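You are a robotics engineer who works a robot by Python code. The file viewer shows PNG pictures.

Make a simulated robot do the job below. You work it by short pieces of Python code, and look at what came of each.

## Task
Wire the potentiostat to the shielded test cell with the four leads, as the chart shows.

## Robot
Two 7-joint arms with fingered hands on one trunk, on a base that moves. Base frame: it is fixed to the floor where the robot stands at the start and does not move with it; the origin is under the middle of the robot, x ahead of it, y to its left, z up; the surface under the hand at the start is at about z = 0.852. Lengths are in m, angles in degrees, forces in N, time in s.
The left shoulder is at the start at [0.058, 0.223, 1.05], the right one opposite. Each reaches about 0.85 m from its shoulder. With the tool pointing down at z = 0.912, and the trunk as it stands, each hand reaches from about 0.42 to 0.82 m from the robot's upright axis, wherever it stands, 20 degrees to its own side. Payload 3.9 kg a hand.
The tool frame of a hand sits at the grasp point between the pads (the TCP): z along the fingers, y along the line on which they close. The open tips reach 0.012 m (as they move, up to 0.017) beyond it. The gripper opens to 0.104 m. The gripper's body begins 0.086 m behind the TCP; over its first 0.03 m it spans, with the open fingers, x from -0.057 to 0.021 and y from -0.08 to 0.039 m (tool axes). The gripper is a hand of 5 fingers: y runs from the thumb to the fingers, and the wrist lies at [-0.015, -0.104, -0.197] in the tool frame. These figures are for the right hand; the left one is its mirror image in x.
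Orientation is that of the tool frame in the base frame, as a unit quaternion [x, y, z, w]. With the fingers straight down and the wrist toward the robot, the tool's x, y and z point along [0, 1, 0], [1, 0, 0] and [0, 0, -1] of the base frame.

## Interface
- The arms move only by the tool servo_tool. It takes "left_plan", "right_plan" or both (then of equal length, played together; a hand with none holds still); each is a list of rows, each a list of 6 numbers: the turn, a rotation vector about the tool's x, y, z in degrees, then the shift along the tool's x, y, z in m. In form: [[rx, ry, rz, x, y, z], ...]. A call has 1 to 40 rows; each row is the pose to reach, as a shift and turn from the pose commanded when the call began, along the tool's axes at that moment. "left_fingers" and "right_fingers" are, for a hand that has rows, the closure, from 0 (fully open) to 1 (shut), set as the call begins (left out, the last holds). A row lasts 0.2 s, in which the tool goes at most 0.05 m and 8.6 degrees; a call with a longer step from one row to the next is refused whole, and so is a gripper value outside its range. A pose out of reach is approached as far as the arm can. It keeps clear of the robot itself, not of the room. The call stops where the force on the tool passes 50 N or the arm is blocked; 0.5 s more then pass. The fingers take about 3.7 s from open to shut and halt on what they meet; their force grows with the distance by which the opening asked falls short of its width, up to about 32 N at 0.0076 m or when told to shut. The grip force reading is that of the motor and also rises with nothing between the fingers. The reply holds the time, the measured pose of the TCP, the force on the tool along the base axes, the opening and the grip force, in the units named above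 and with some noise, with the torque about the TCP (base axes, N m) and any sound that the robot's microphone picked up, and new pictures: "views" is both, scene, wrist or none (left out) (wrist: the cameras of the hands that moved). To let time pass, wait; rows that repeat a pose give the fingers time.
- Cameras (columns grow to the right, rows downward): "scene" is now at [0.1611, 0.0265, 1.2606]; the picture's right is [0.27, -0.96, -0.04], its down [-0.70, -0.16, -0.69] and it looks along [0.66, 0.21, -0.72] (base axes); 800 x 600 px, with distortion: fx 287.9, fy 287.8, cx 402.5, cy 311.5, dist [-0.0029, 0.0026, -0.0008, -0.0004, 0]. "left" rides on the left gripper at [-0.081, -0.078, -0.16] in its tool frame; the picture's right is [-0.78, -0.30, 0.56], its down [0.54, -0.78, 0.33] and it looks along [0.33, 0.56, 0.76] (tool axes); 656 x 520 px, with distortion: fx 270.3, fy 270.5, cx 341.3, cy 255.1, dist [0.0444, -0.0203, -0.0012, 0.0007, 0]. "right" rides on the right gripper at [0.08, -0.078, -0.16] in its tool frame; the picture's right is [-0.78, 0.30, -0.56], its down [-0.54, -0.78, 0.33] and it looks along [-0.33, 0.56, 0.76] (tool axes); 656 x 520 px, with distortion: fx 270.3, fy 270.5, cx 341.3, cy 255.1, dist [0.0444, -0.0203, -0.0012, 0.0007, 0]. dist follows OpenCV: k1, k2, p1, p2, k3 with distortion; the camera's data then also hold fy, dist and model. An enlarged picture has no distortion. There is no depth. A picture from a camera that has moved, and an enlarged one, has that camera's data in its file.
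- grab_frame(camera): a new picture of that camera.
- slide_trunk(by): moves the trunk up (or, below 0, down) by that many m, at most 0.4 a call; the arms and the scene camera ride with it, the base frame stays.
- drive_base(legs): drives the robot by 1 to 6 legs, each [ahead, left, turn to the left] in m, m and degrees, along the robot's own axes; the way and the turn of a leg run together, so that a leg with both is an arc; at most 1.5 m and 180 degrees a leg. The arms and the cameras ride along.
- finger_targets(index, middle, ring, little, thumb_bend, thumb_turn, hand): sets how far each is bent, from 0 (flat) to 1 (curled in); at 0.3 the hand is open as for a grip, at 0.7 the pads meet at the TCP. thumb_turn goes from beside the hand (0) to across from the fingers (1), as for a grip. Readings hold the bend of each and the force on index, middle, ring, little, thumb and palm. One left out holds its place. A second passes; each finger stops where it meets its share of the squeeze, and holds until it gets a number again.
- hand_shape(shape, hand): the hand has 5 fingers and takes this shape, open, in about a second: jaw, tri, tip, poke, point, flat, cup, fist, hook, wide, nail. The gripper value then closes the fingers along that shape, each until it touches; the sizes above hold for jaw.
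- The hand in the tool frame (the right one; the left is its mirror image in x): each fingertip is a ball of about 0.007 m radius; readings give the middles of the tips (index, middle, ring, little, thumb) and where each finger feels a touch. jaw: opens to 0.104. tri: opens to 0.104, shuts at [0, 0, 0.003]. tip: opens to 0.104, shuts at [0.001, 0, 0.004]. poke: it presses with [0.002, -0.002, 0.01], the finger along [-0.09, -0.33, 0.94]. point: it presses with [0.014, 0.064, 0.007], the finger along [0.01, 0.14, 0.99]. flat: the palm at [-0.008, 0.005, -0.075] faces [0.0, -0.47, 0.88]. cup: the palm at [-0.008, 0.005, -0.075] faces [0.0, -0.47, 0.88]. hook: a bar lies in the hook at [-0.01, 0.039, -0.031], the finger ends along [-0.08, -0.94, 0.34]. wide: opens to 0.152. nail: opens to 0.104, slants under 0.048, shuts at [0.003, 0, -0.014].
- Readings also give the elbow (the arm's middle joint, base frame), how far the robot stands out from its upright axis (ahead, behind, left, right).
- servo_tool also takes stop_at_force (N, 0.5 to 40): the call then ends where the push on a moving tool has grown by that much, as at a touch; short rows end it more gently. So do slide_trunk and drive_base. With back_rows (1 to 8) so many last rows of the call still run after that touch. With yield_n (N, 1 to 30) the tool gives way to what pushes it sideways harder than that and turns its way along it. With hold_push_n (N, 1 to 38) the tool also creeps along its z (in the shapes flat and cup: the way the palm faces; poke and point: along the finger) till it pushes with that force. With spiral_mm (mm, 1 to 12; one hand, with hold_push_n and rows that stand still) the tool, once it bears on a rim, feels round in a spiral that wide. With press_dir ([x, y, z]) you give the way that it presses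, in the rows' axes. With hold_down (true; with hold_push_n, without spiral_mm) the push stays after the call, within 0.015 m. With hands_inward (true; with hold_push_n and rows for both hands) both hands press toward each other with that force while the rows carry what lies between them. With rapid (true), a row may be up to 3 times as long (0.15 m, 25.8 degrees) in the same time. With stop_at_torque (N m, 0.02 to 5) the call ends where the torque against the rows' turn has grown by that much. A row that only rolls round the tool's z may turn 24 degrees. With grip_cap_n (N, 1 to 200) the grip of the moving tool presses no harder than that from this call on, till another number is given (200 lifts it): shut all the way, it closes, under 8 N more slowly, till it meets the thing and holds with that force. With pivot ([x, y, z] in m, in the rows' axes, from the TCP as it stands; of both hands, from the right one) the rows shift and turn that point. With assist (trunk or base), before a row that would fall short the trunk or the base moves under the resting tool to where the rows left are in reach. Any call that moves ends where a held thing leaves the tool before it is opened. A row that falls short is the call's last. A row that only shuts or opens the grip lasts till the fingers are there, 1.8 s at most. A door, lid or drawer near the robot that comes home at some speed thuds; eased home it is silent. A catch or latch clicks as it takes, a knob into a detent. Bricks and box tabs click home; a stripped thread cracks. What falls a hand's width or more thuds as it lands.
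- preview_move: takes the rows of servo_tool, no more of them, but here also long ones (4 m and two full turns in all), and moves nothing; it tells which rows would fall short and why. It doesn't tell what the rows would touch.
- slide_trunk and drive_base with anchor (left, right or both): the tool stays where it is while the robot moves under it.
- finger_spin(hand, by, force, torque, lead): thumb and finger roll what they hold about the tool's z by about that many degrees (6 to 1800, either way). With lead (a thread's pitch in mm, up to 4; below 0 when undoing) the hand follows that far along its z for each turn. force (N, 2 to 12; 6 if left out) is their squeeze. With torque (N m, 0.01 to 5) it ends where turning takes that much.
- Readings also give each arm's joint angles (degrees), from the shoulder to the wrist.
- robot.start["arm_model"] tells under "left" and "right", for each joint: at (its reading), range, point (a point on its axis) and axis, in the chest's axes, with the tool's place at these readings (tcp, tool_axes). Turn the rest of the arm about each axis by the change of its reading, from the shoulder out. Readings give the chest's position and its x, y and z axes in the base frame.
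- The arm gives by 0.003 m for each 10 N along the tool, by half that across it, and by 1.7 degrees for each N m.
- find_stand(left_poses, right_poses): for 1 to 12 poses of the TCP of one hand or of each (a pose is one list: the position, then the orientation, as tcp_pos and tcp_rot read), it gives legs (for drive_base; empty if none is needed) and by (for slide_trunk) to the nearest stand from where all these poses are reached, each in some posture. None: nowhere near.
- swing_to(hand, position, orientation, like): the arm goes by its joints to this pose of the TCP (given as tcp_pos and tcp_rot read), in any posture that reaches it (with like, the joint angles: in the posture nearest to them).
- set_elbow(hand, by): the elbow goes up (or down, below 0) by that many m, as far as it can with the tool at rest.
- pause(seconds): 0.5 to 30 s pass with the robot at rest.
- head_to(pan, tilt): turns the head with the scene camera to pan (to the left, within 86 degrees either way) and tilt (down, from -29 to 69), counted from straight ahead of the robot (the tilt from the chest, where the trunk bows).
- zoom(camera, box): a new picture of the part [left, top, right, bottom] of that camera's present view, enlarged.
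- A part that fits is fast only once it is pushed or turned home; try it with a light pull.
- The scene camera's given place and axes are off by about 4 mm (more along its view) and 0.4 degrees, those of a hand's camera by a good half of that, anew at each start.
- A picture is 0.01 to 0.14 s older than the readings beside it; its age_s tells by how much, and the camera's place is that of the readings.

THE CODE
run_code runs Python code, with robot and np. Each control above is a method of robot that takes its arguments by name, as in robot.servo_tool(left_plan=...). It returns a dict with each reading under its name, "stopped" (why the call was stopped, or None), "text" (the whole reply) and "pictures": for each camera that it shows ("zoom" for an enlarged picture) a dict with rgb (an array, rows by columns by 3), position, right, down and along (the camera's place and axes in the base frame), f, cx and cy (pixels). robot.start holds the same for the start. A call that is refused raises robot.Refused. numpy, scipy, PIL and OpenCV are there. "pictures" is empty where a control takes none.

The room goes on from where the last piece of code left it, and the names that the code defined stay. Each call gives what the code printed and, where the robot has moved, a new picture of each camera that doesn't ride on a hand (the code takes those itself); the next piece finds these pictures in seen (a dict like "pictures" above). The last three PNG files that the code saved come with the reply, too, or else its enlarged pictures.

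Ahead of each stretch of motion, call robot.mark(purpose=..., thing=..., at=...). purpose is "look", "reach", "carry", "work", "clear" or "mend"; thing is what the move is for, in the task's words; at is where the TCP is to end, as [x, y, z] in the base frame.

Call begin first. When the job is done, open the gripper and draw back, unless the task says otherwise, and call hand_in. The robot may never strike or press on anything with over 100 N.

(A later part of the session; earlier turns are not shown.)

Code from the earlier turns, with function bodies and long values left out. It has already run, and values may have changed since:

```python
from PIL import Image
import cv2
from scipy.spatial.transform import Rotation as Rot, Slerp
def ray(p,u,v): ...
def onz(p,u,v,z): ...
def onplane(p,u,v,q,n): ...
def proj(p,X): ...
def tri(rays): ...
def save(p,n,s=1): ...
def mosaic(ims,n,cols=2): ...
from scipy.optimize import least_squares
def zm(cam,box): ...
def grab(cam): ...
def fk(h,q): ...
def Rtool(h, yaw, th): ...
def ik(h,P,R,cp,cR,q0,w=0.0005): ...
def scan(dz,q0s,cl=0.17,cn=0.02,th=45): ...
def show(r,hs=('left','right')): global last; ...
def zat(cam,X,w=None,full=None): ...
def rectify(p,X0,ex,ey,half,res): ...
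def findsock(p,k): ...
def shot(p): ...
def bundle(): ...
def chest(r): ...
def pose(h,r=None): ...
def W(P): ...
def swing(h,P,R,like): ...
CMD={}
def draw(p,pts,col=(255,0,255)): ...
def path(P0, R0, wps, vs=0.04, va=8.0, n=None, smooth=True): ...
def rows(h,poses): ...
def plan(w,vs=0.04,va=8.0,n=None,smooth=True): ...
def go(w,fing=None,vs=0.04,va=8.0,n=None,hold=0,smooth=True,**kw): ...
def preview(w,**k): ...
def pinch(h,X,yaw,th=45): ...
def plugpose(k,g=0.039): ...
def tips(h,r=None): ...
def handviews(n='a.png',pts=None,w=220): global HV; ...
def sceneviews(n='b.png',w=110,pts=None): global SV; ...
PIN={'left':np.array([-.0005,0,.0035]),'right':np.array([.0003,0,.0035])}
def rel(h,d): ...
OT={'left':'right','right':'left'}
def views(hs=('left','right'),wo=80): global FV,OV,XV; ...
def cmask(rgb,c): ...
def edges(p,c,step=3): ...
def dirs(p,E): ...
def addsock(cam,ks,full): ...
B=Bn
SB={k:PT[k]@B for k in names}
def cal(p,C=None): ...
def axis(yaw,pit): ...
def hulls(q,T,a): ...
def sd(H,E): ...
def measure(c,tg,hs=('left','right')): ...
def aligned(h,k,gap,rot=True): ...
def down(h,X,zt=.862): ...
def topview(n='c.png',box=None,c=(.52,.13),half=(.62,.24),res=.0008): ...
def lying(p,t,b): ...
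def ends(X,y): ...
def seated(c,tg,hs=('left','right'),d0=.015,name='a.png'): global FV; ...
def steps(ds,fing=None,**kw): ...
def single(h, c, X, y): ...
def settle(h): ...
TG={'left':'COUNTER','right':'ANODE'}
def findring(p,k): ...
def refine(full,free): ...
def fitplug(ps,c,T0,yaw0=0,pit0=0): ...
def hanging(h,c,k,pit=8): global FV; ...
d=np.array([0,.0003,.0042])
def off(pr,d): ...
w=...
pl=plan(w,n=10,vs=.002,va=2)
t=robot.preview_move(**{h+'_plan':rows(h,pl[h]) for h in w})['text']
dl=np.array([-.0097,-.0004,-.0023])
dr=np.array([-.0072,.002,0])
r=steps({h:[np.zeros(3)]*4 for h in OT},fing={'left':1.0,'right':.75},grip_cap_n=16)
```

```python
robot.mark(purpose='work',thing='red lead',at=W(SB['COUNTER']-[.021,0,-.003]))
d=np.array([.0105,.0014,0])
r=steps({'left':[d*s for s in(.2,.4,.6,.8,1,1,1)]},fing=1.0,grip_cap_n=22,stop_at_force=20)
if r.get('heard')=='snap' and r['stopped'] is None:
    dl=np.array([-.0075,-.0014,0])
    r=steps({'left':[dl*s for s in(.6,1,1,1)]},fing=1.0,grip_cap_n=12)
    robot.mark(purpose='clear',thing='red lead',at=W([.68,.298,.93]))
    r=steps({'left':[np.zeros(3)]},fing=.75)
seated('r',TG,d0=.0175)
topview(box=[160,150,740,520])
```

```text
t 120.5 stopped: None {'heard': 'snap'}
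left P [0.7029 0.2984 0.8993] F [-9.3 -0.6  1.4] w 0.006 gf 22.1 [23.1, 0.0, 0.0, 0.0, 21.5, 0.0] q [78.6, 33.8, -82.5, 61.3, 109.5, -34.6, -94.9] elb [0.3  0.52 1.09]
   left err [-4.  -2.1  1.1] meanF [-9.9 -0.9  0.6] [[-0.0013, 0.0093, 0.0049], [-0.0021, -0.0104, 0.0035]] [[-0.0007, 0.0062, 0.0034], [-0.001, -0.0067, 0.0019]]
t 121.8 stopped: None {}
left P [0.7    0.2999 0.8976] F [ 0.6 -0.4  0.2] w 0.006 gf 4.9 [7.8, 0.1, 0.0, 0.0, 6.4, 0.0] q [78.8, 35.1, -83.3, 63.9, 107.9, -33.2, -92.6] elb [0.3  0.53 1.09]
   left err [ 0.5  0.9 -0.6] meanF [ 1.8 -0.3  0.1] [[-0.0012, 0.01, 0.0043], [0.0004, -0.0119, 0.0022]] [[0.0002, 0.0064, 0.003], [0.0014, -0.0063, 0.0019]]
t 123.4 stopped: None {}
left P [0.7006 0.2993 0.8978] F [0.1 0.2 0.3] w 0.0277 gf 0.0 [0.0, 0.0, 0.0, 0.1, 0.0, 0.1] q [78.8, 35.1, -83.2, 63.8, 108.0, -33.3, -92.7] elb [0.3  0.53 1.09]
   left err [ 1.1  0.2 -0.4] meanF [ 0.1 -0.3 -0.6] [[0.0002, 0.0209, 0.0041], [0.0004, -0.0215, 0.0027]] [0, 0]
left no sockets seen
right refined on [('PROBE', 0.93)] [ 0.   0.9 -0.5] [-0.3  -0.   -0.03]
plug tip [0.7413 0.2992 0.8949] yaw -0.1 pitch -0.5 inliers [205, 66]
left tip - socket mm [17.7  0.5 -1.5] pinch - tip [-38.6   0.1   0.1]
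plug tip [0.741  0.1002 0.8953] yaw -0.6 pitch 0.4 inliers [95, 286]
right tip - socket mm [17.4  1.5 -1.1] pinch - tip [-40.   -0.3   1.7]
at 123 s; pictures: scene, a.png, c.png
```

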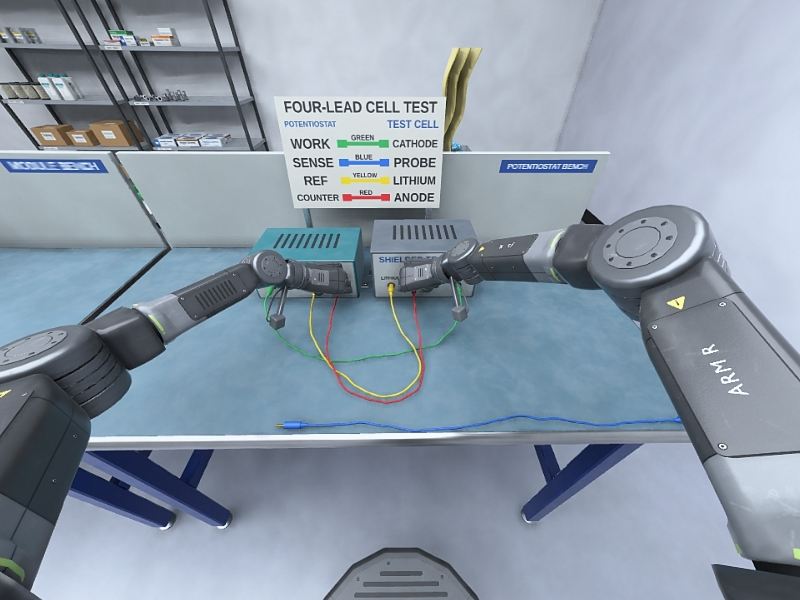

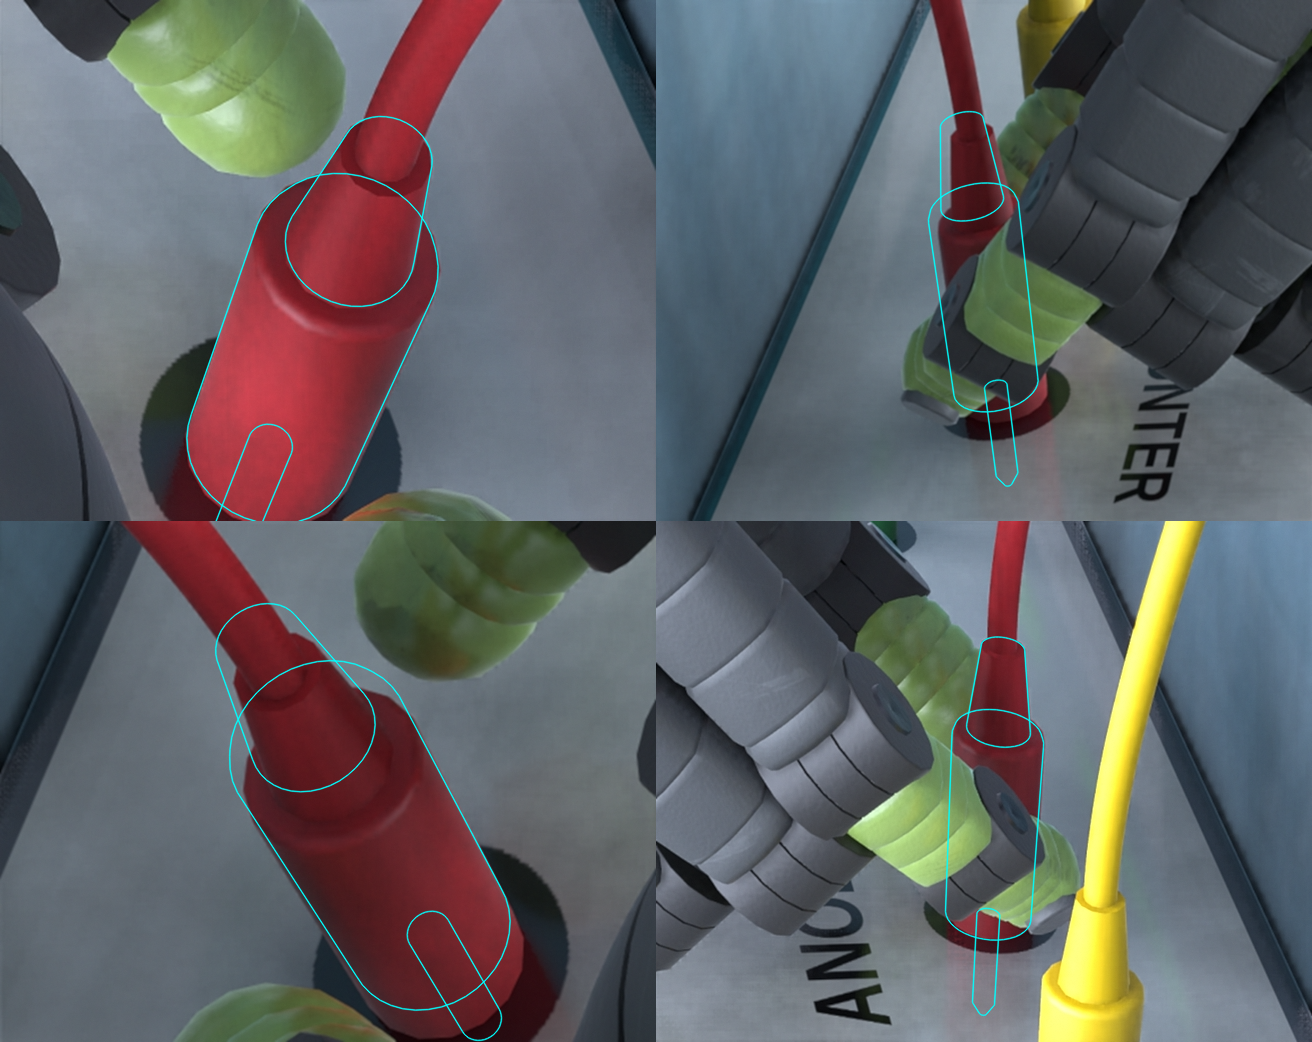

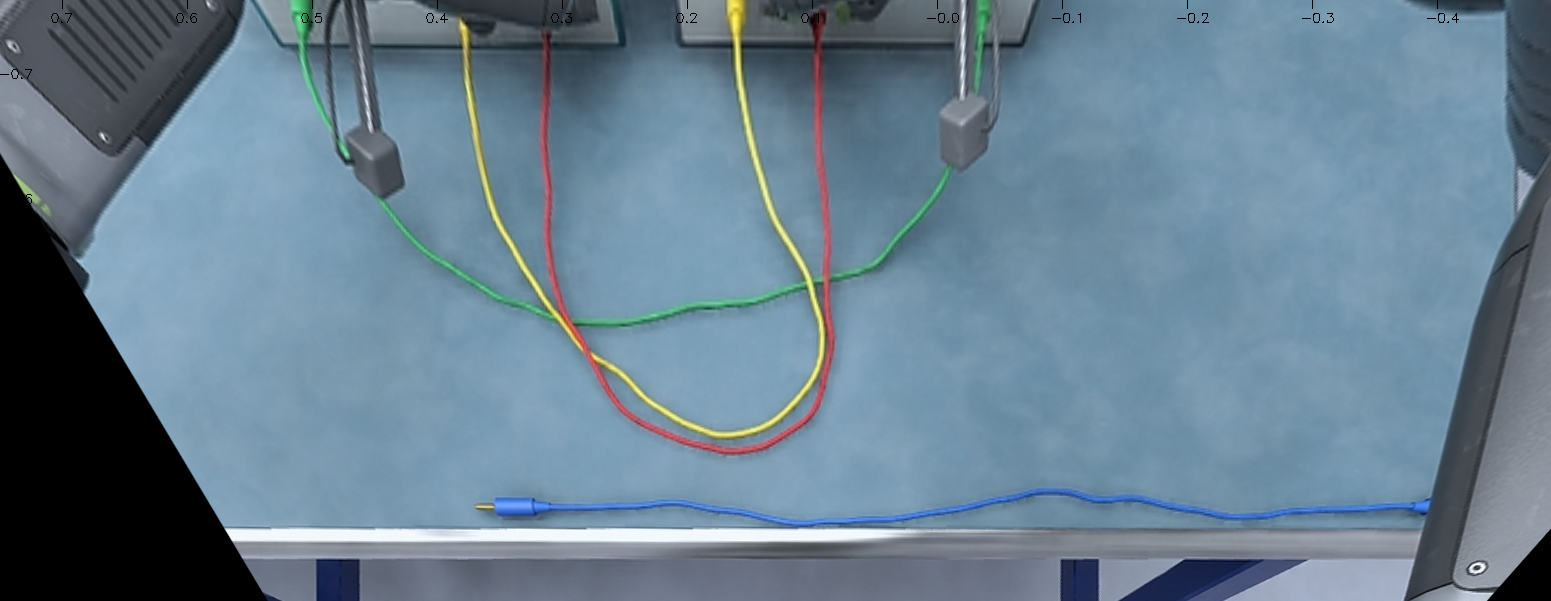

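```python
XL,yl=plugpose('bL');XR,yr=plugpose('bR');print(XL,yl,XR,yr)
w={'left':[rel('left',[-.012,0,.03]),pinch('left',[.52,.33,.945],45),pinch('left',XL+[0,0,.015],yl),pinch('left',XL,yl)],'right':[rel('right',[-.012,0,.03]),pinch('right',[.54,-.15,.945],-45),pinch('right',XR+[0,0,.015],yr),pinch('right',XR,yr)]}
preview(w,n=20)
cp,cR=chest(last);print(cp,last['trunk travel left (down, up)'])
for dn,dl_,dz in[(0,0,0),(0,-.1,0),(-.1,-.1,0),(0,-.15,0),(0,0,.1),(-.1,0,0)]:
  for h,X,y in(('left',XL,yl),('right',XR,yr)):
    q,e,pts=ik(h,*pinch(h,X,y),cp+[dn,dl_,dz],cR,np.array([70,50,-90,120,15,-90,50.]),w=0.0005*np.array([1,1,1,.1,.4,.4,.4]));print((dn,dl_,dz),h,q.round(),round(e,3),pts[3].round(2))
Z=zm('scene',[258,401,324,451]);Image.fromarray(draw(Z,ends(XL,yl))).save('a.png')
```

```text
[0.3536 0.3302 0.8583] 90.03824907461721 [ 0.3537 -0.3982  0.8584] -90.10771368766446
20 rows: every row is in reach
left fingertips at the last pose, as now bent (base frame): [[0.288, 0.409, 0.858], [0.271, 0.372, 0.901], [0.267, 0.378, 0.918], [0.264, 0.381, 0.931], [0.247, 0.398, 0.858]]
right fingertips at the last pose, as now bent (base frame): [[0.459, -0.301, 0.86], [0.428, -0.278, 0.903], [0.426, -0.284, 0.92], [0.426, -0.288, 0.933], [0.418, -0.31, 0.861]]
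[-0.0116  0.1397  1.1586] [-0.274, 0.118]
(0, 0, 0) left [  95.   19. -125.  129.   49. -115.  100.] 0.001 [0.35 0.45 1.16]
(0, 0, 0) right [ 65.  93. -95. 126.   9. -68.  49.] 0.0 [ 0.03 -0.41  1.15]
(0, -0.1, 0) left [  85.   46. -118.  137.   25. -115.   79.] 0.002 [0.27 0.48 1.12]
(0, -0.1, 0) right [ 65.  79. -95. 135.   9. -90.  54.] 0.0 [ 0.09 -0.5   1.12]
(-0.1, -0.1, 0) left [  69.   46.  -91.  118.   17. -108.   54.] 0.0 [0.15 0.48 1.06]
(-0.1, -0.1, 0) right [ 69.  68. -91. 117.  16. -85.  47.] 0.0 [ 0.05 -0.48  1.1 ]
(0, -0.15, 0) left [  64.   62.  -95.  138.   10. -111.   59.] 0.0 [0.18 0.49 1.07]
(0, -0.15, 0) right [  65.   70.  -95.  137.    9. -101.   56.] 0.0 [ 0.14 -0.54  1.09]
(0, 0, 0.1) left [  75.   21. -123.  116.   29. -115.   94.] 0.001 [0.32 0.46 1.15]
(0, 0, 0.1) right [  57.   82. -102.  114.   -4.  -66.   65.] 0.0 [ 0.07 -0.41  1.21]
(-0.1, 0, 0) left [  77.   28. -100.  112.   27. -115.   66.] 0.001 [0.22 0.49 1.07]
(-0.1, 0, 0) right [ 69.  78. -91. 109.  17. -67.  41.] 0.0 [ 0.   -0.4   1.12]
at 123 s; pictures: scene, a.png
```

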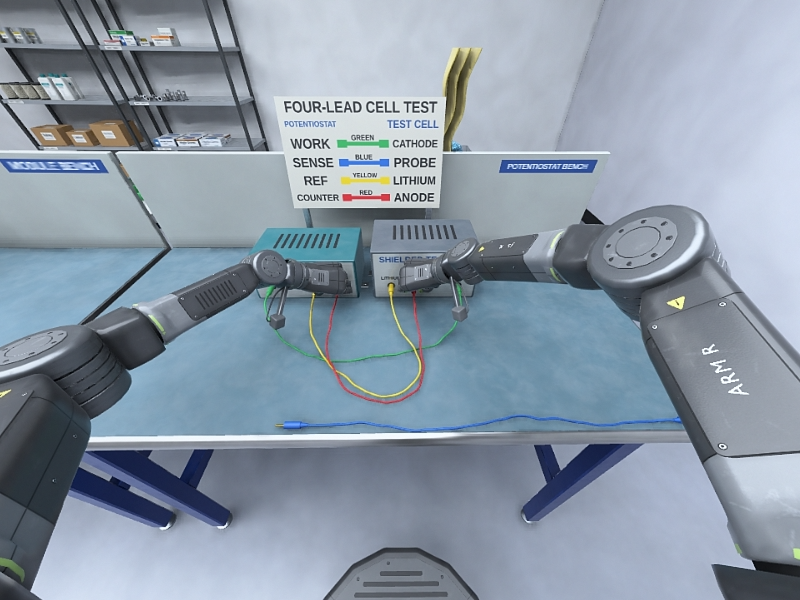

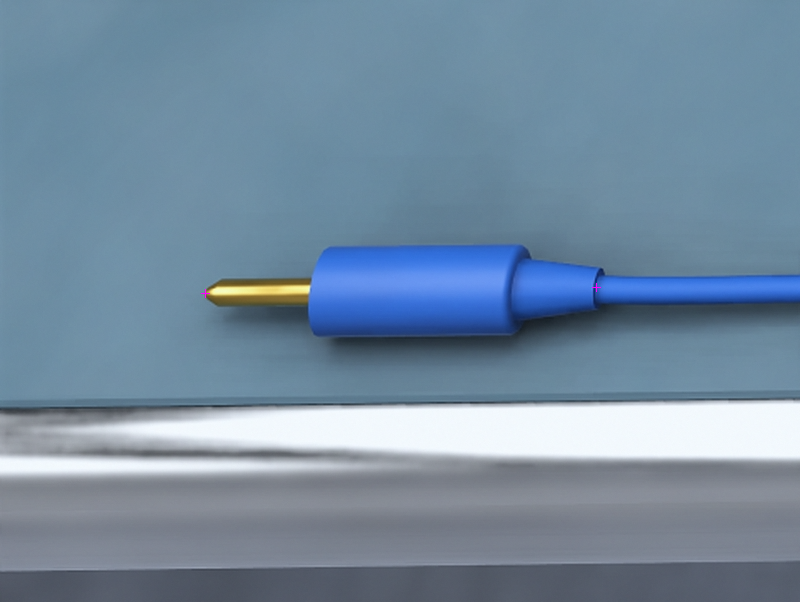

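```python
robot.mark(purpose='reach',thing='blue lead',at=W(XR))
w={'left':[rel('left',[-.012,0,.03]),pinch('left',[.52,.33,.945],45),pinch('left',XL+[0,0,.018],yl)],'right':[rel('right',[-.012,0,.03]),pinch('right',[.54,-.15,.945],-45),pinch('right',XR+[0,0,.018],yr)]}
r=go(w,n=20,hold=2)
print(tips('left'),XL,tips('right'),XR)
handviews('b.png',w=160,pts=ends(XL,yl)+ends(XR,yr))
mosaic([single('left','b',XL,yl),single('right','b',XR,yr)],'a.png')
save(zm('scene',[255,240,475,330]),'c.png')
```

```text
t 129.1 stopped: None {}
left P [0.3559 0.3255 0.8778] F [-0.2  0.3 -0.9] w 0.0277 gf 0.0 [0.0, 0.0, 0.0, 0.1, 0.0, 0.1] q [98.0, 18.3, -124.1, 129.6, 51.7, -114.9, 99.7] elb [0.34 0.44 1.17]
right P [ 0.3534 -0.3985  0.8824] F [0.7 0.2 0.8] w 0.0261 gf 0.2 [0.1, 0.1, 0.1, 0.1, 0.1, 0.0] q [102.4, 96.0, -125.4, 127.3, 13.4, -68.8, 40.6] elb [ 0.01 -0.41  1.14]
   left err mm [ 2.2 -2.5 -1.3] deg [ 0.3 -0.3  0.1]
   right err mm [-0.3 -2.5  3.4] deg [0.2 0.5 0.5]
   extra {'left_mean force': [-0.24, 0.03, 0.02], 'right_mean force': [0.1, 0.06, -0.2], "left joints allow a turn about the tool's z of": [260.0, -70.0], "right joints allow a turn about the tool's z of": [70.0, -230.0]}
[[0.3768 0.3286 0.8752]
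 [0.3344 0.3277 0.8761]] [0.3536 0.3302 0.8583] [[ 0.3734 -0.401   0.8798]
 [ 0.3328 -0.3999  0.8794]] [ 0.3537 -0.3982  0.8584]
left seen at [0.3523 0.3279] 90.03864284850933 vs [0.3536 0.3302] 90.03824907461721
right seen at [ 0.3535 -0.398 ] -90.7575280393234 vs [ 0.3537 -0.3982] -90.10771368766446
at 129 s; pictures: scene, b.png, a.png, c.png
```

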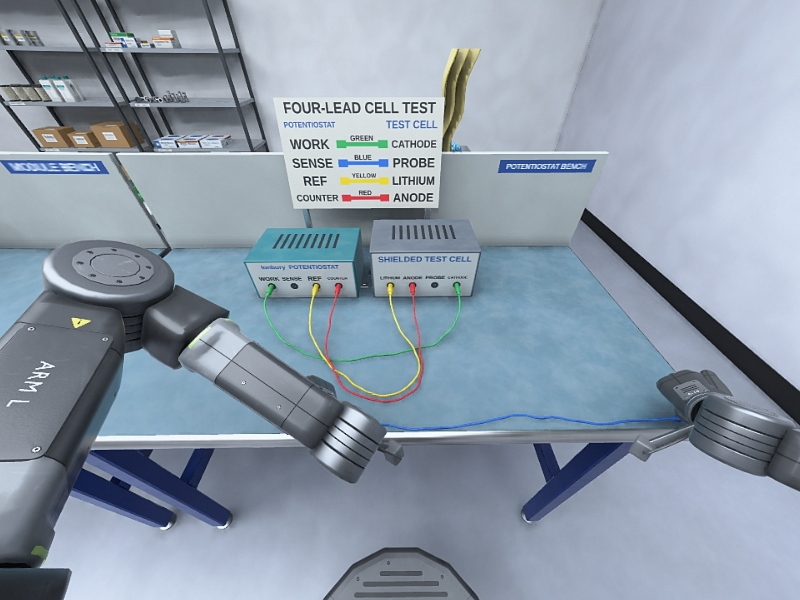

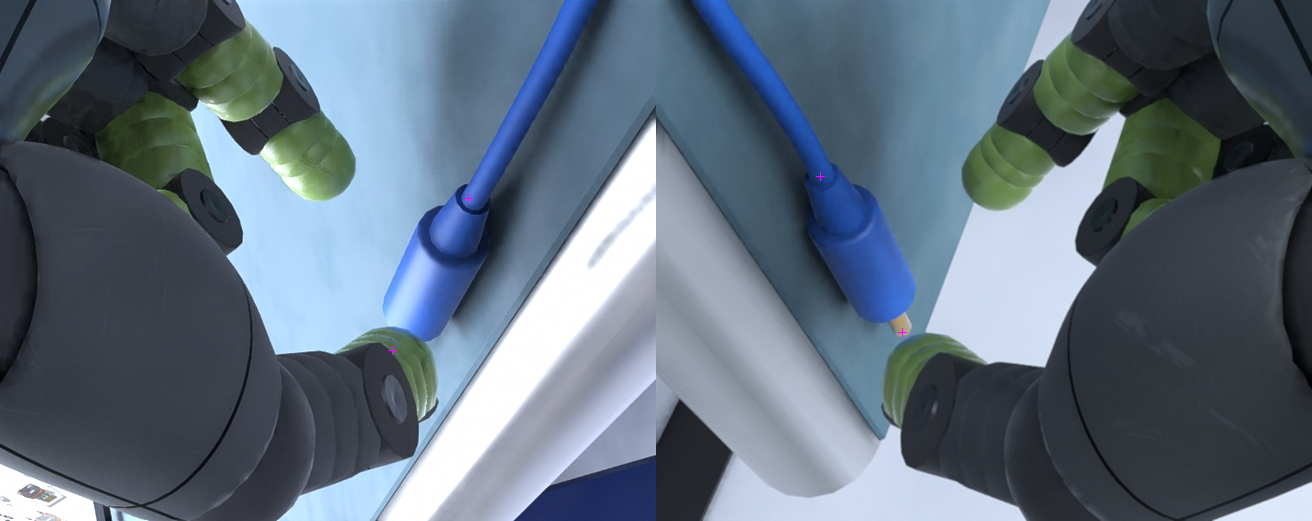

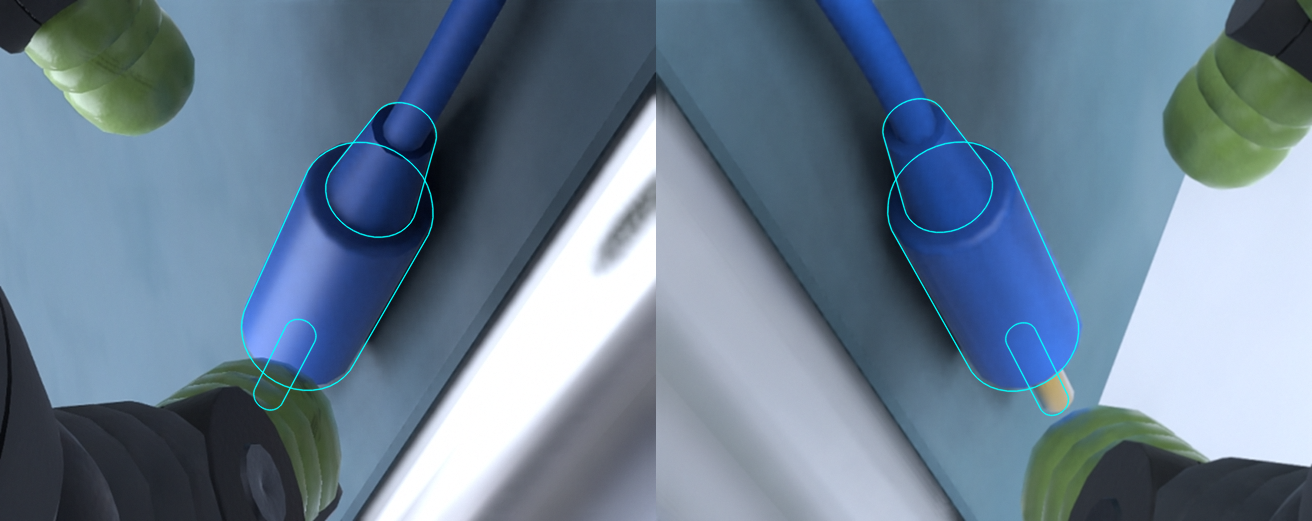

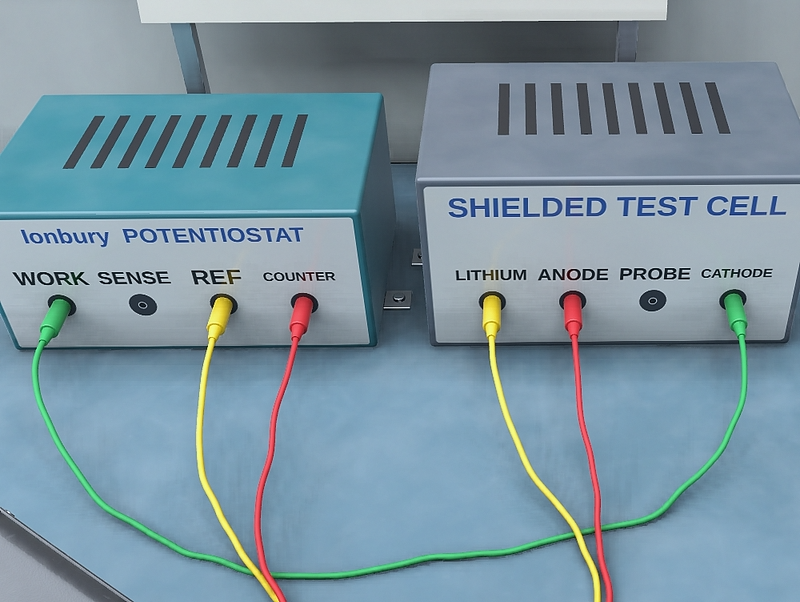

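```python
XL=XL+[-.0005,-.0008,0]
r=go({'left':[down('left',XL,.868),down('left',XL,.8625)],'right':[down('right',XR,.868),down('right',XR,.8622)]},n=5,hold=2,stop_at_force=7,fing=.78)
print(tips('left'),XL,tips('right'),XR)
handviews(w=120)
single('left','b',XL,yl);single('right','b',XR,yr);
```

```text
t 130.7 stopped: None {}
left P [0.3525 0.3284 0.8612] F [-0.2  0.1  0.9] w 0.0236 gf 0.0 [1.2, 0.0, 0.1, 0.1, 0.0, 0.0] q [101.1, 13.9, -130.9, 128.8, 54.0, -109.2, 105.5] elb [0.35 0.42 1.19]
right P [ 0.355  -0.3935  0.8625] F [0.6 1.1 3.5] w 0.023 gf 0.0 [3.3, 0.0, 0.1, 0.0, 0.1, 0.0] q [95.4, 92.9, -123.4, 125.7, 9.9, -68.2, 46.4] elb [ 0.02 -0.41  1.15]
   left err mm [ 1.7 -1.4 -2.6] deg [ 0.2 -0.4  0. ]
   right err mm [1.1 0.  3.7] deg [0.1 0.1 0.5]
   extra {'left_mean force': [0.15, -0.35, 0.93], 'left_touch': [[-0.0031, 0.02, 0.012], None, None, None, None], 'right_mean force': [-0.69, 0.51, 3.47], 'right_touch': [[0.0023, 0.0201, 0.013], None, None, None, None], "left joints allow a turn about the tool's z of": [260.0, -70.0], "right joints allow a turn about the tool's z of": [70.0, -230.0]}
[[0.3719 0.3317 0.8583]
 [0.3332 0.3301 0.8599]] [0.3531 0.3294 0.8583] [[ 0.3729 -0.3967  0.8599]
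 [ 0.3348 -0.3948  0.8611]] [ 0.3537 -0.3982  0.8584]
left seen at [0.3521 0.3306] 90.87656837092102 vs [0.3531 0.3294] 90.03824907461721
right seen at [ 0.3501 -0.3801] -77.4355390280686 vs [ 0.3537 -0.3982] -90.10771368766446
at 131 s; pictures: scene, a.png
```

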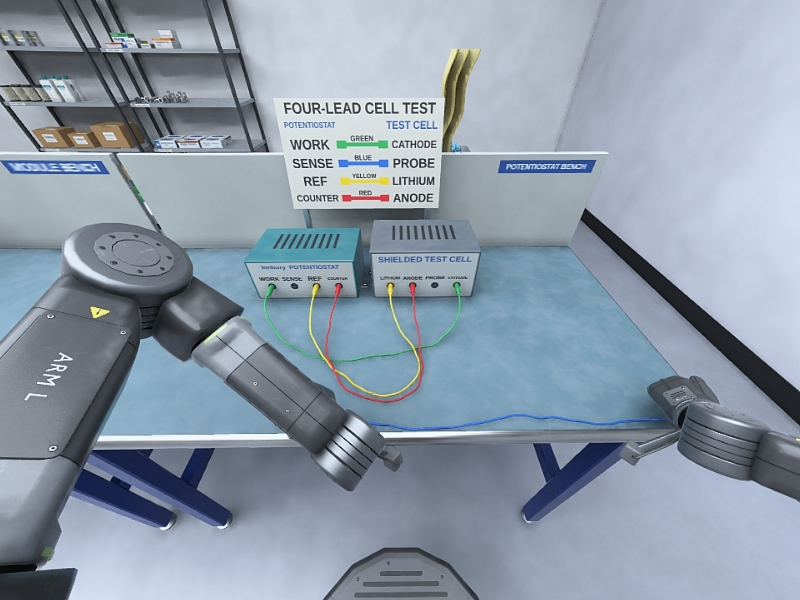

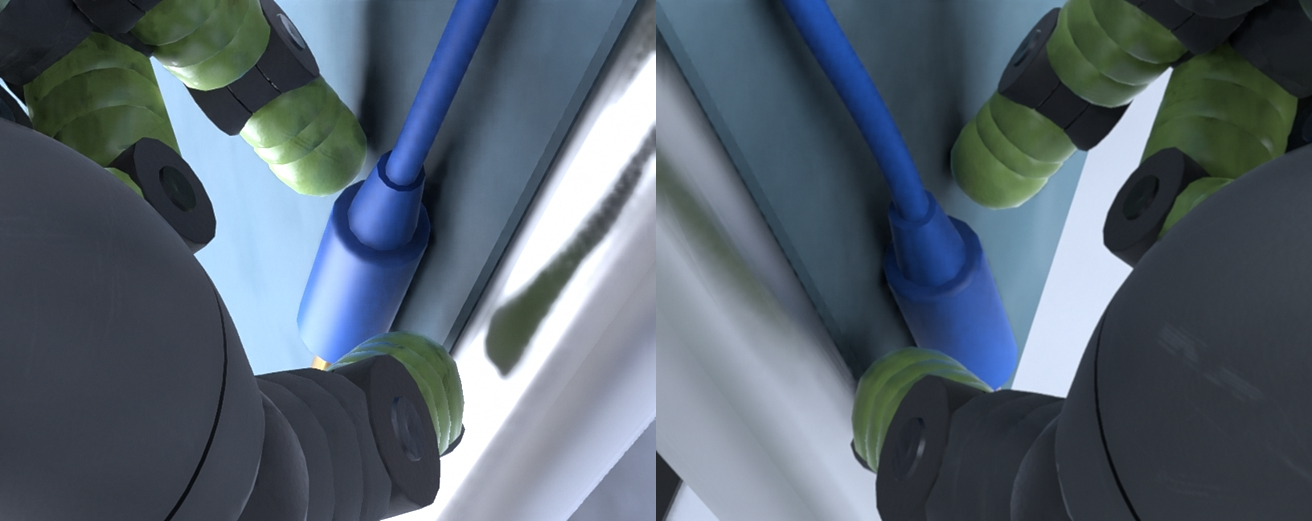

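```python
r=steps({'left':[np.array([0,0,.0003])]*6,'right':[np.array([0,-.0012,.0007])]*6},fing=1.0,grip_cap_n=12)
handviews(w=120)
```

```text
t 132.4 stopped: None {}
left P [0.3514 0.328  0.8633] F [-0.2 -0.1  1.9] w 0.0091 gf 5.6 [5.7, 0.0, 0.0, 0.0, 4.8, 0.1] q [101.2, 13.9, -130.8, 128.8, 54.1, -109.3, 105.5] elb [0.35 0.42 1.19]
right P [ 0.3596 -0.3974  0.8709] F [ 3.2 -4.4 17.5] w 0.0021 gf 12.0 [31.4, 0.0, 0.0, 0.0, 13.2, 0.0] q [95.8, 93.1, -122.8, 125.5, 9.7, -68.3, 46.0] elb [ 0.02 -0.41  1.15]
   left err [ 0.6 -1.7 -0.8] meanF [ 0.4 -0.2  0.9] [[-0.0013, 0.0112, 0.0048], [-0.0001, -0.0117, 0.0036]] [[-0.0017, 0.0069, 0.0062], [-0.0007, -0.0063, 0.0025]]
   right err [ 5.7 -2.7 11.4] meanF [ 1.8 -1.7  8.8] [[0.0085, 0.0068, 0.0053], [-0.0043, -0.0109, 0.0015]] [[0.0101, 0.0058, 0.0082], [0.0013, -0.0069, 0.0033]]
at 133 s; pictures: scene, a.png
```

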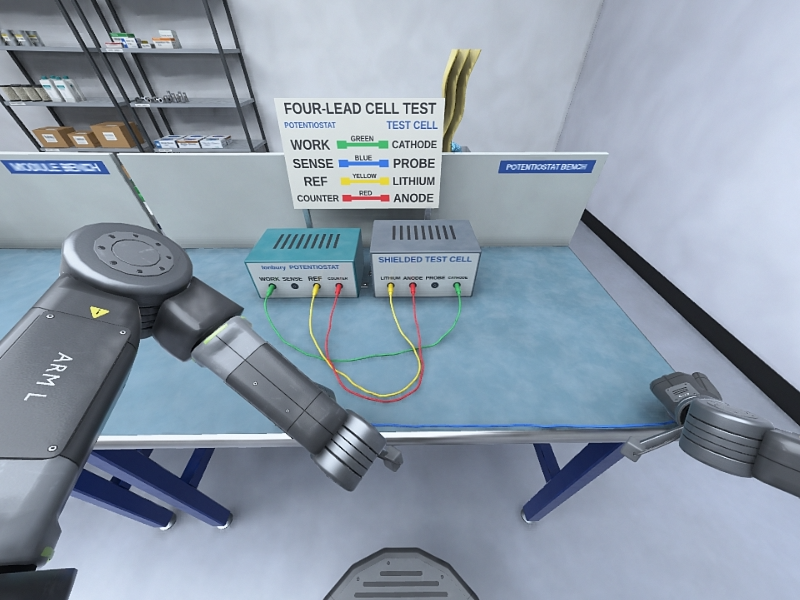

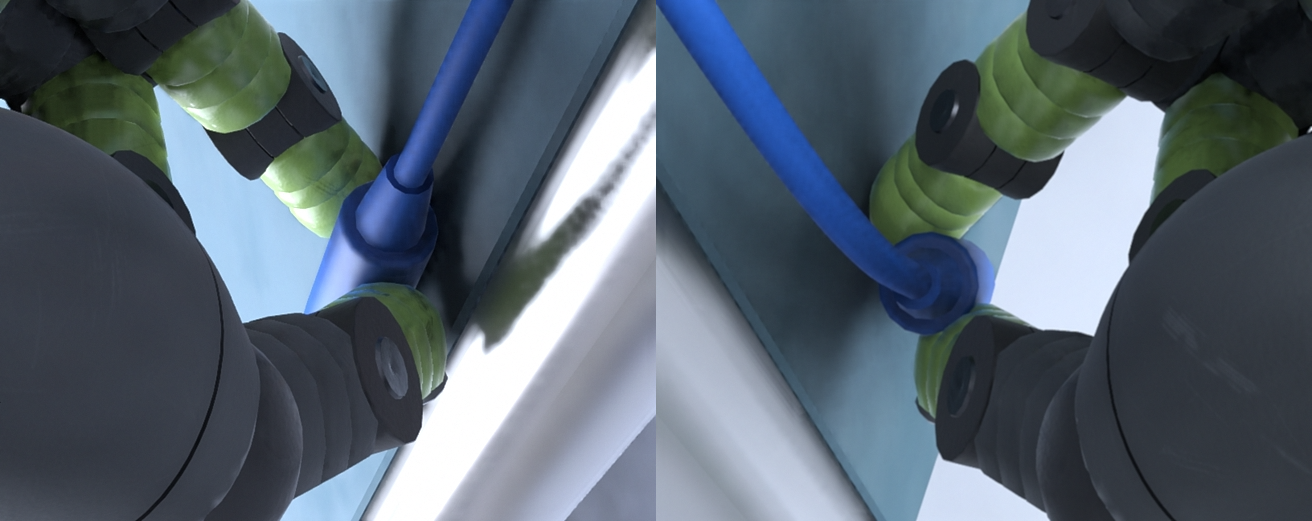

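```python
robot.mark(purpose='mend',thing='blue lead',at=W(XR))
r=steps({'right':[np.array([0,0,.0015])]*4},fing=.76)
handviews(w=120)
topview(box=[240,250,800,520])
Z=zat('right',B@XR,110);save(Z,'b.png')
```

```text
t 134.3 stopped: None {}
right P [ 0.3563 -0.396   0.8619] F [ 0.3  0.4 -0.1] w 0.0334 gf 0.0 [0.0, 0.0, 0.0, 0.0, 0.0, 0.0] q [95.5, 93.1, -123.2, 125.6, 10.2, -68.0, 46.0] elb [ 0.02 -0.41  1.15]
   right err [ 2.4 -1.2  0.9] meanF [0.4 0.1 6.2] [[-0.001, 0.0265, 0.0033], [-0.0006, -0.0206, 0.0034]] [0, 0]
at 134 s; pictures: scene, a.png, c.png, b.png
```

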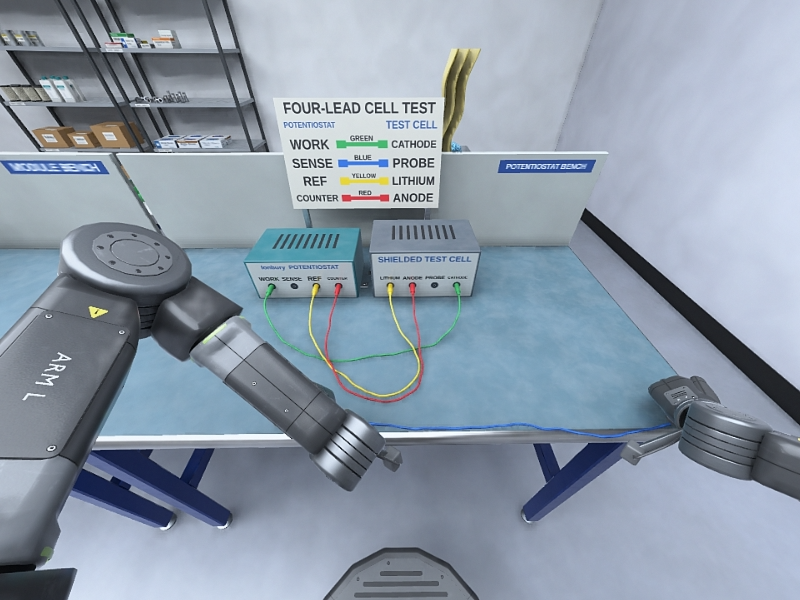

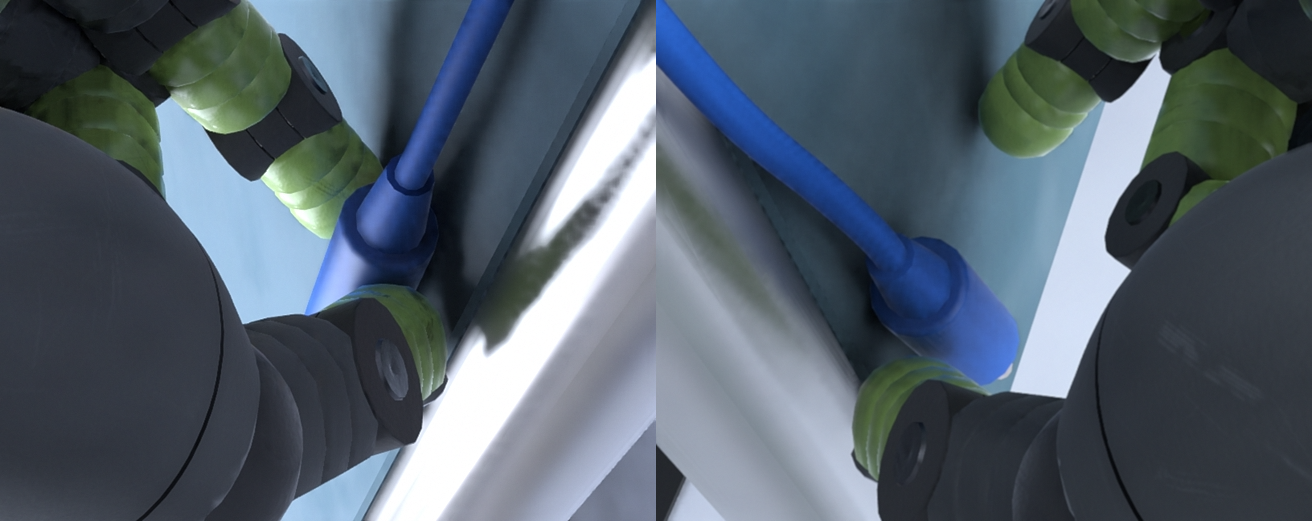

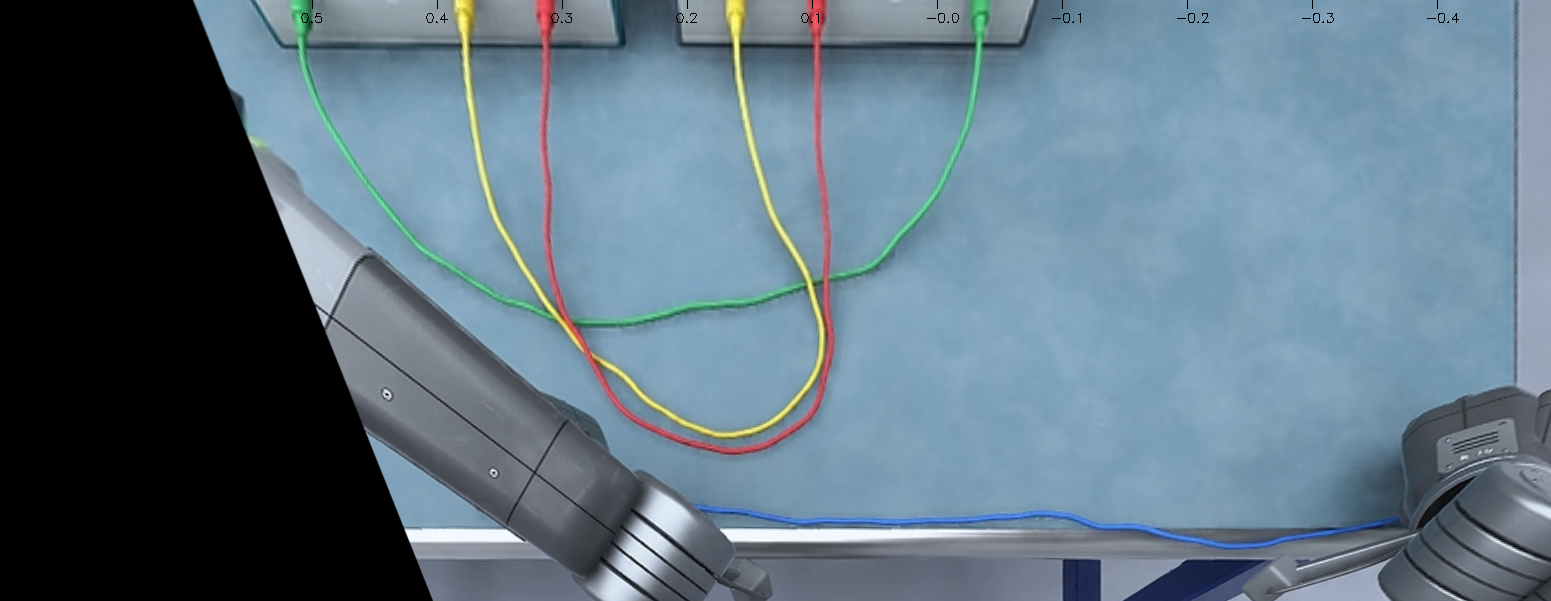

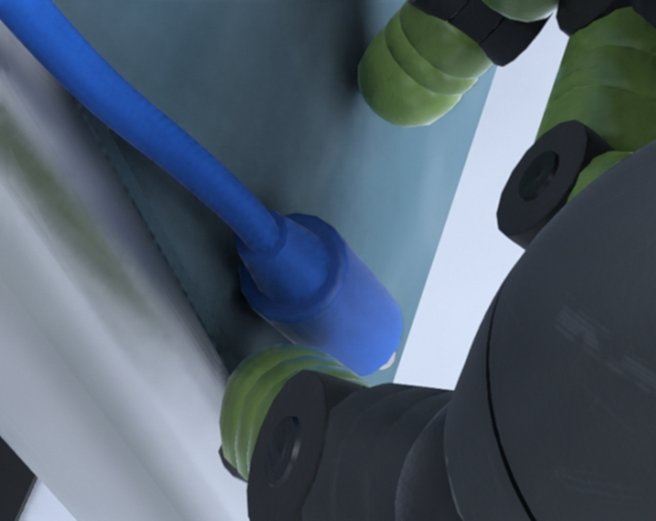

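```python
hsv=cv2.cvtColor(Z['rgb'],cv2.COLOR_RGB2HSV)
print([hsv[v,u] for u,v in((385,330),(350,360),(290,330),(300,230),(420,250),(350,200),(225,280),(450,300))])
def cmask(rgb,c):
    hsv=cv2.cvtColor(cv2.GaussianBlur(rgb,(0,0),0.7),cv2.COLOR_RGB2HSV).astype(int);H,S,V=hsv[...,0],hsv[...,1],hsv[...,2]
    gold=(H>=12)&(H<=32)&(S>90)&(V>35)
    m={'g':(H>=57)&(H<=85)&(S>95),'y':(H>=18)&(H<=31)&(S>110),'r':((H>=168)|(H<=6))&(S>95),'b':(H>=106)&(H<=120)&(S>118)}[c]
    return ((m&(V>30))|gold).astype(np.uint8)
Image.fromarray(single('right','b',np.array([.3535,-.399,.8586]),-80)).save('a.png')
print(tips('right'))
```

```text
[array([110, 160, 203], dtype=uint8), array([111, 155, 176], dtype=uint8), array([109, 116,  64], dtype=uint8), array([110, 181, 121], dtype=uint8), array([102,  82, 180], dtype=uint8), array([103,  91, 132], dtype=uint8), array([104,  99,  49], dtype=uint8), array([109,  36, 246], dtype=uint8)]
right seen at [ 0.3487 -0.3948] -78.4037224627598 vs [ 0.3535 -0.399 ] -80
[[ 0.3828 -0.3988  0.8601]
 [ 0.3357 -0.3989  0.8601]]
at 134 s; pictures: a.png
```

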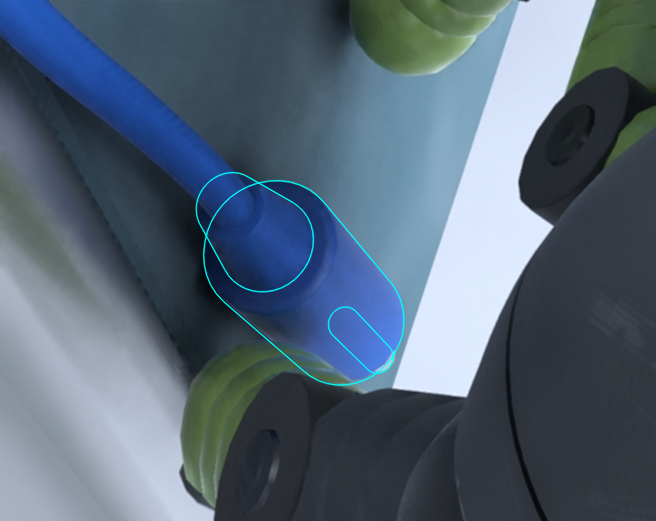

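```python
def single2(h,c,X,y):
    p=zat(h,B@(X+.005*axis(np.radians(y),0)),70);q=cal(p);E=edges(p,c,2);sc=np.dot(B@X-q['position'],q['along'])/q['f']*1000
    def mk(x):a=axis(x[3]/30,0);return x[:3]/1000+.039*a,a
    f=lambda x:(np.min([sd(H,E) for H in hulls(q,*mk(x))],0)+.5)*sc
    dv=X-q['position']@B;dv/=np.linalg.norm(dv);best=None
    for k in(-3,0,3,6,9):
        x=np.append(X*1000+k*dv,np.radians(y)*30)
        for fs in(.4,.15):s=least_squares(f,x,loss='arctan',f_scale=fs);x=s.x
        if best is None or s.cost<best.cost:best=s
    x=best.x;im=p['rgb'].copy()
    for H in hulls(q,*mk(x)):cv2.polylines(im,[(H*8).astype(np.int32)],True,(0,255,255),1,cv2.LINE_AA,3)
    print(h,'seen at',x[:3]/1000,np.degrees(x[3]/30));return im,x[:3]/1000,np.degrees(x[3]/30)
im,XR,yr=single2('right','b',np.array([.3487,-.3948,.8586]),-78.4);Image.fromarray(im).save('a.png')
P,R=pose('right');print(P,(grab('right')['position']@B-P)@R)
```

```text
right seen at [ 0.3493 -0.3961  0.8581] -78.30510786687503
[ 0.3563 -0.396   0.8619] [ 0.0797 -0.0787 -0.1608]
at 134 s; pictures: a.png
```

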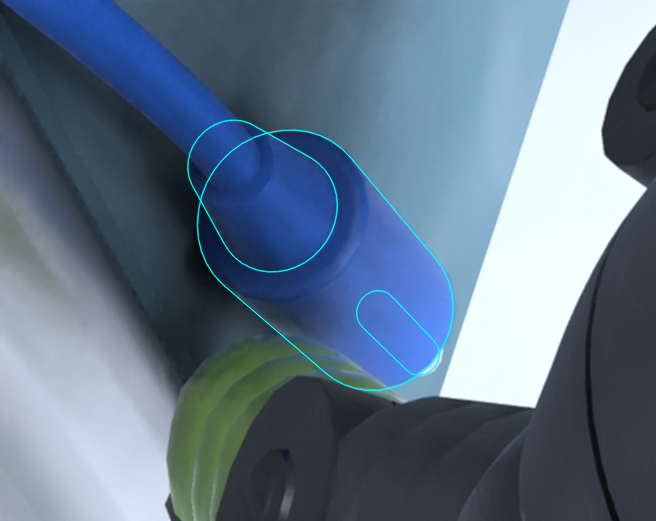

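```python
Z=zat('right',B@XR,56);Image.fromarray((255*(Z['rgb']/255.)**.5).astype(np.uint8)).resize((1312,1042),Image.LANCZOS).save('a.png')
```

```text
at 134 s; pictures: a.png
```

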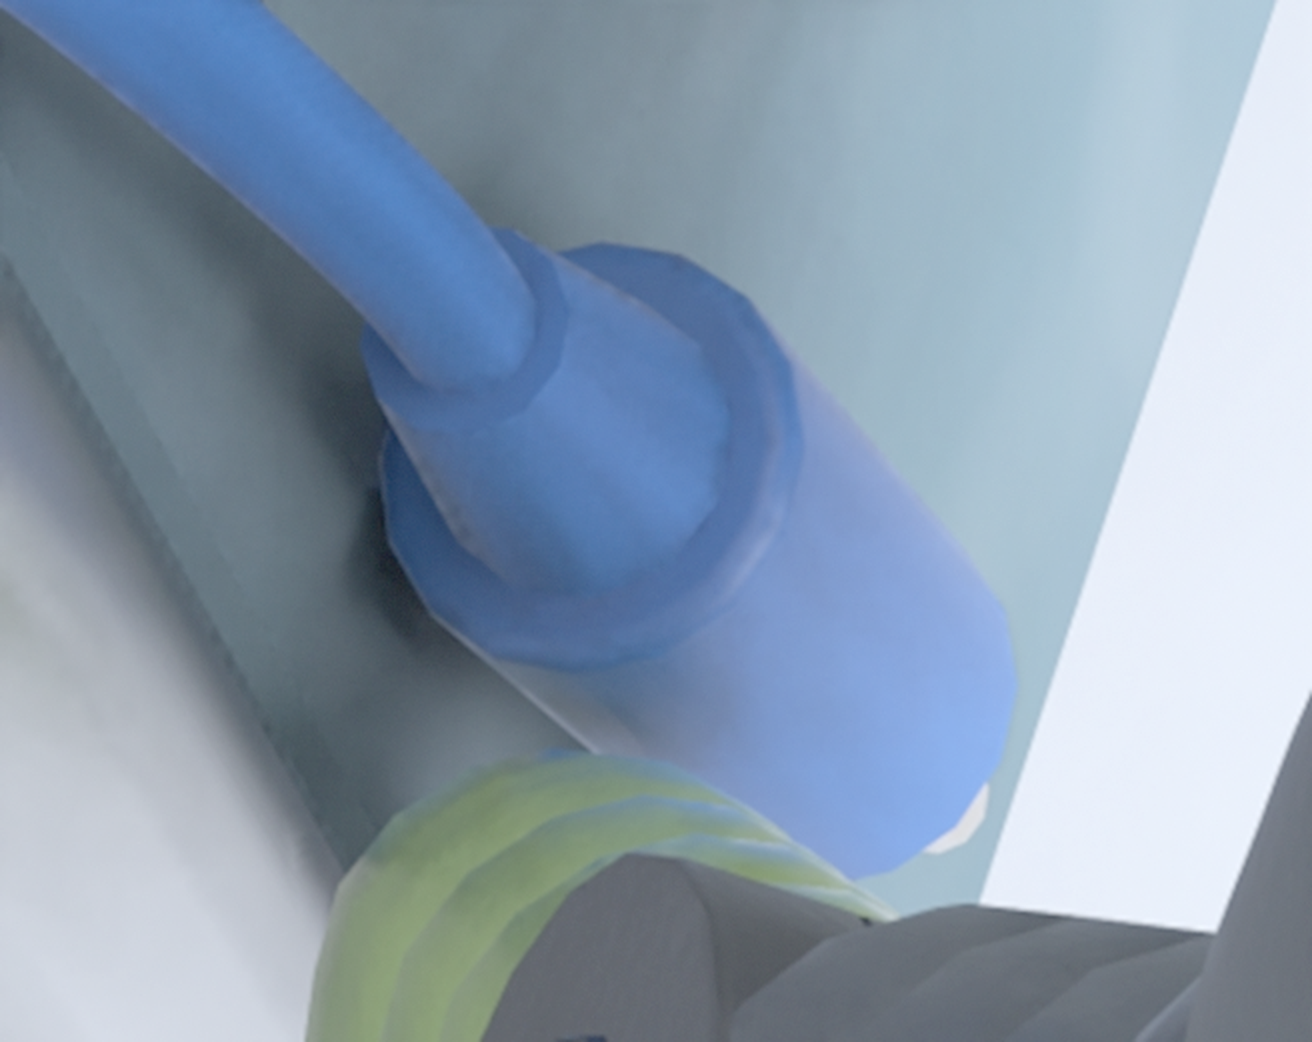

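```python
E=np.array([(512,228),(553,255),(602,242),(682,254),(748,298),(795,360),(900,477),(1003,606),(1018,685),(992,770),(930,846),(865,877),(598,752),(520,688),(432,613),(388,535),(381,465),(376,395),(362,345)])/2
q=cal(Z)
def mk(x):a=axis(x[3]/30,0);return x[:3]/1000+.039*a,a
s=least_squares(lambda x:np.min([sd(H,E) for H in hulls(q,*mk(x))[:2]],0),np.append(XR*1000,np.radians(yr)*30));print(s.x[:3],np.degrees(s.x[3]/30),s.fun.round(1))
```

```text
[ 349.4212 -396.374   858.1309] -78.0493298232232 [ 0.9 -1.7  1.1  0.9  0.1 -2.8 -1.   1.   1.6 -0.6  0.3 -0.2 -1.  -0.4  0.4  1.1  1.1  0.  -1.6]
at 134 s; pictures: none, as the robot has not moved
```

```python
XR=np.array([.3494,-.3968,.8586]);yr=-78.
P,R=pose('right');e0=P-CMD['right'][0]
Rn=Rot.from_rotvec(axis(np.radians(yr),0)*np.radians(2.5)).as_matrix()@Rtool('right',yr,45)
Pn=XR-Rn@PIN['right'];Pn[2]=.8618
r=go({'right':[(Pn-e0,Rn)]},n=3,hold=2,stop_at_force=6)
print(tips('right'),XR)
im,X2,y2=single2('right','b',XR,yr);handviews(w=120)
```

```text
t 135.8 stopped: None {}
right P [ 0.3474 -0.3953  0.8628] F [ 0.  -0.7  0.1] w 0.0264 gf 0.0 [0.1, 0.1, 0.0, 0.0, 0.1, 0.0] q [93.1, 102.1, -122.6, 127.2, 1.9, -51.8, 40.6] elb [-0.03 -0.4   1.15]
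   right err mm [ 0.9 -1.9  1.9] deg [-0.3  0.5  0.4]
   extra {'left_mean force': [-0.14, -0.57, 1.17], 'left_touch': [[-0.0018, 0.0073, 0.005], None, None, None, [-0.0006, -0.006, 0.0031]], 'right_mean force': [-0.04, -0.31, 0.04], "right joints allow a turn about the tool's z of": [80.0, -230.0]}
[[ 0.368  -0.3933  0.8603]
 [ 0.3273 -0.4017  0.8604]] [ 0.3494 -0.3968  0.8586]
right seen at [ 0.3492 -0.3967  0.8586] -77.87680549094846
at 136 s; pictures: scene, a.png
```

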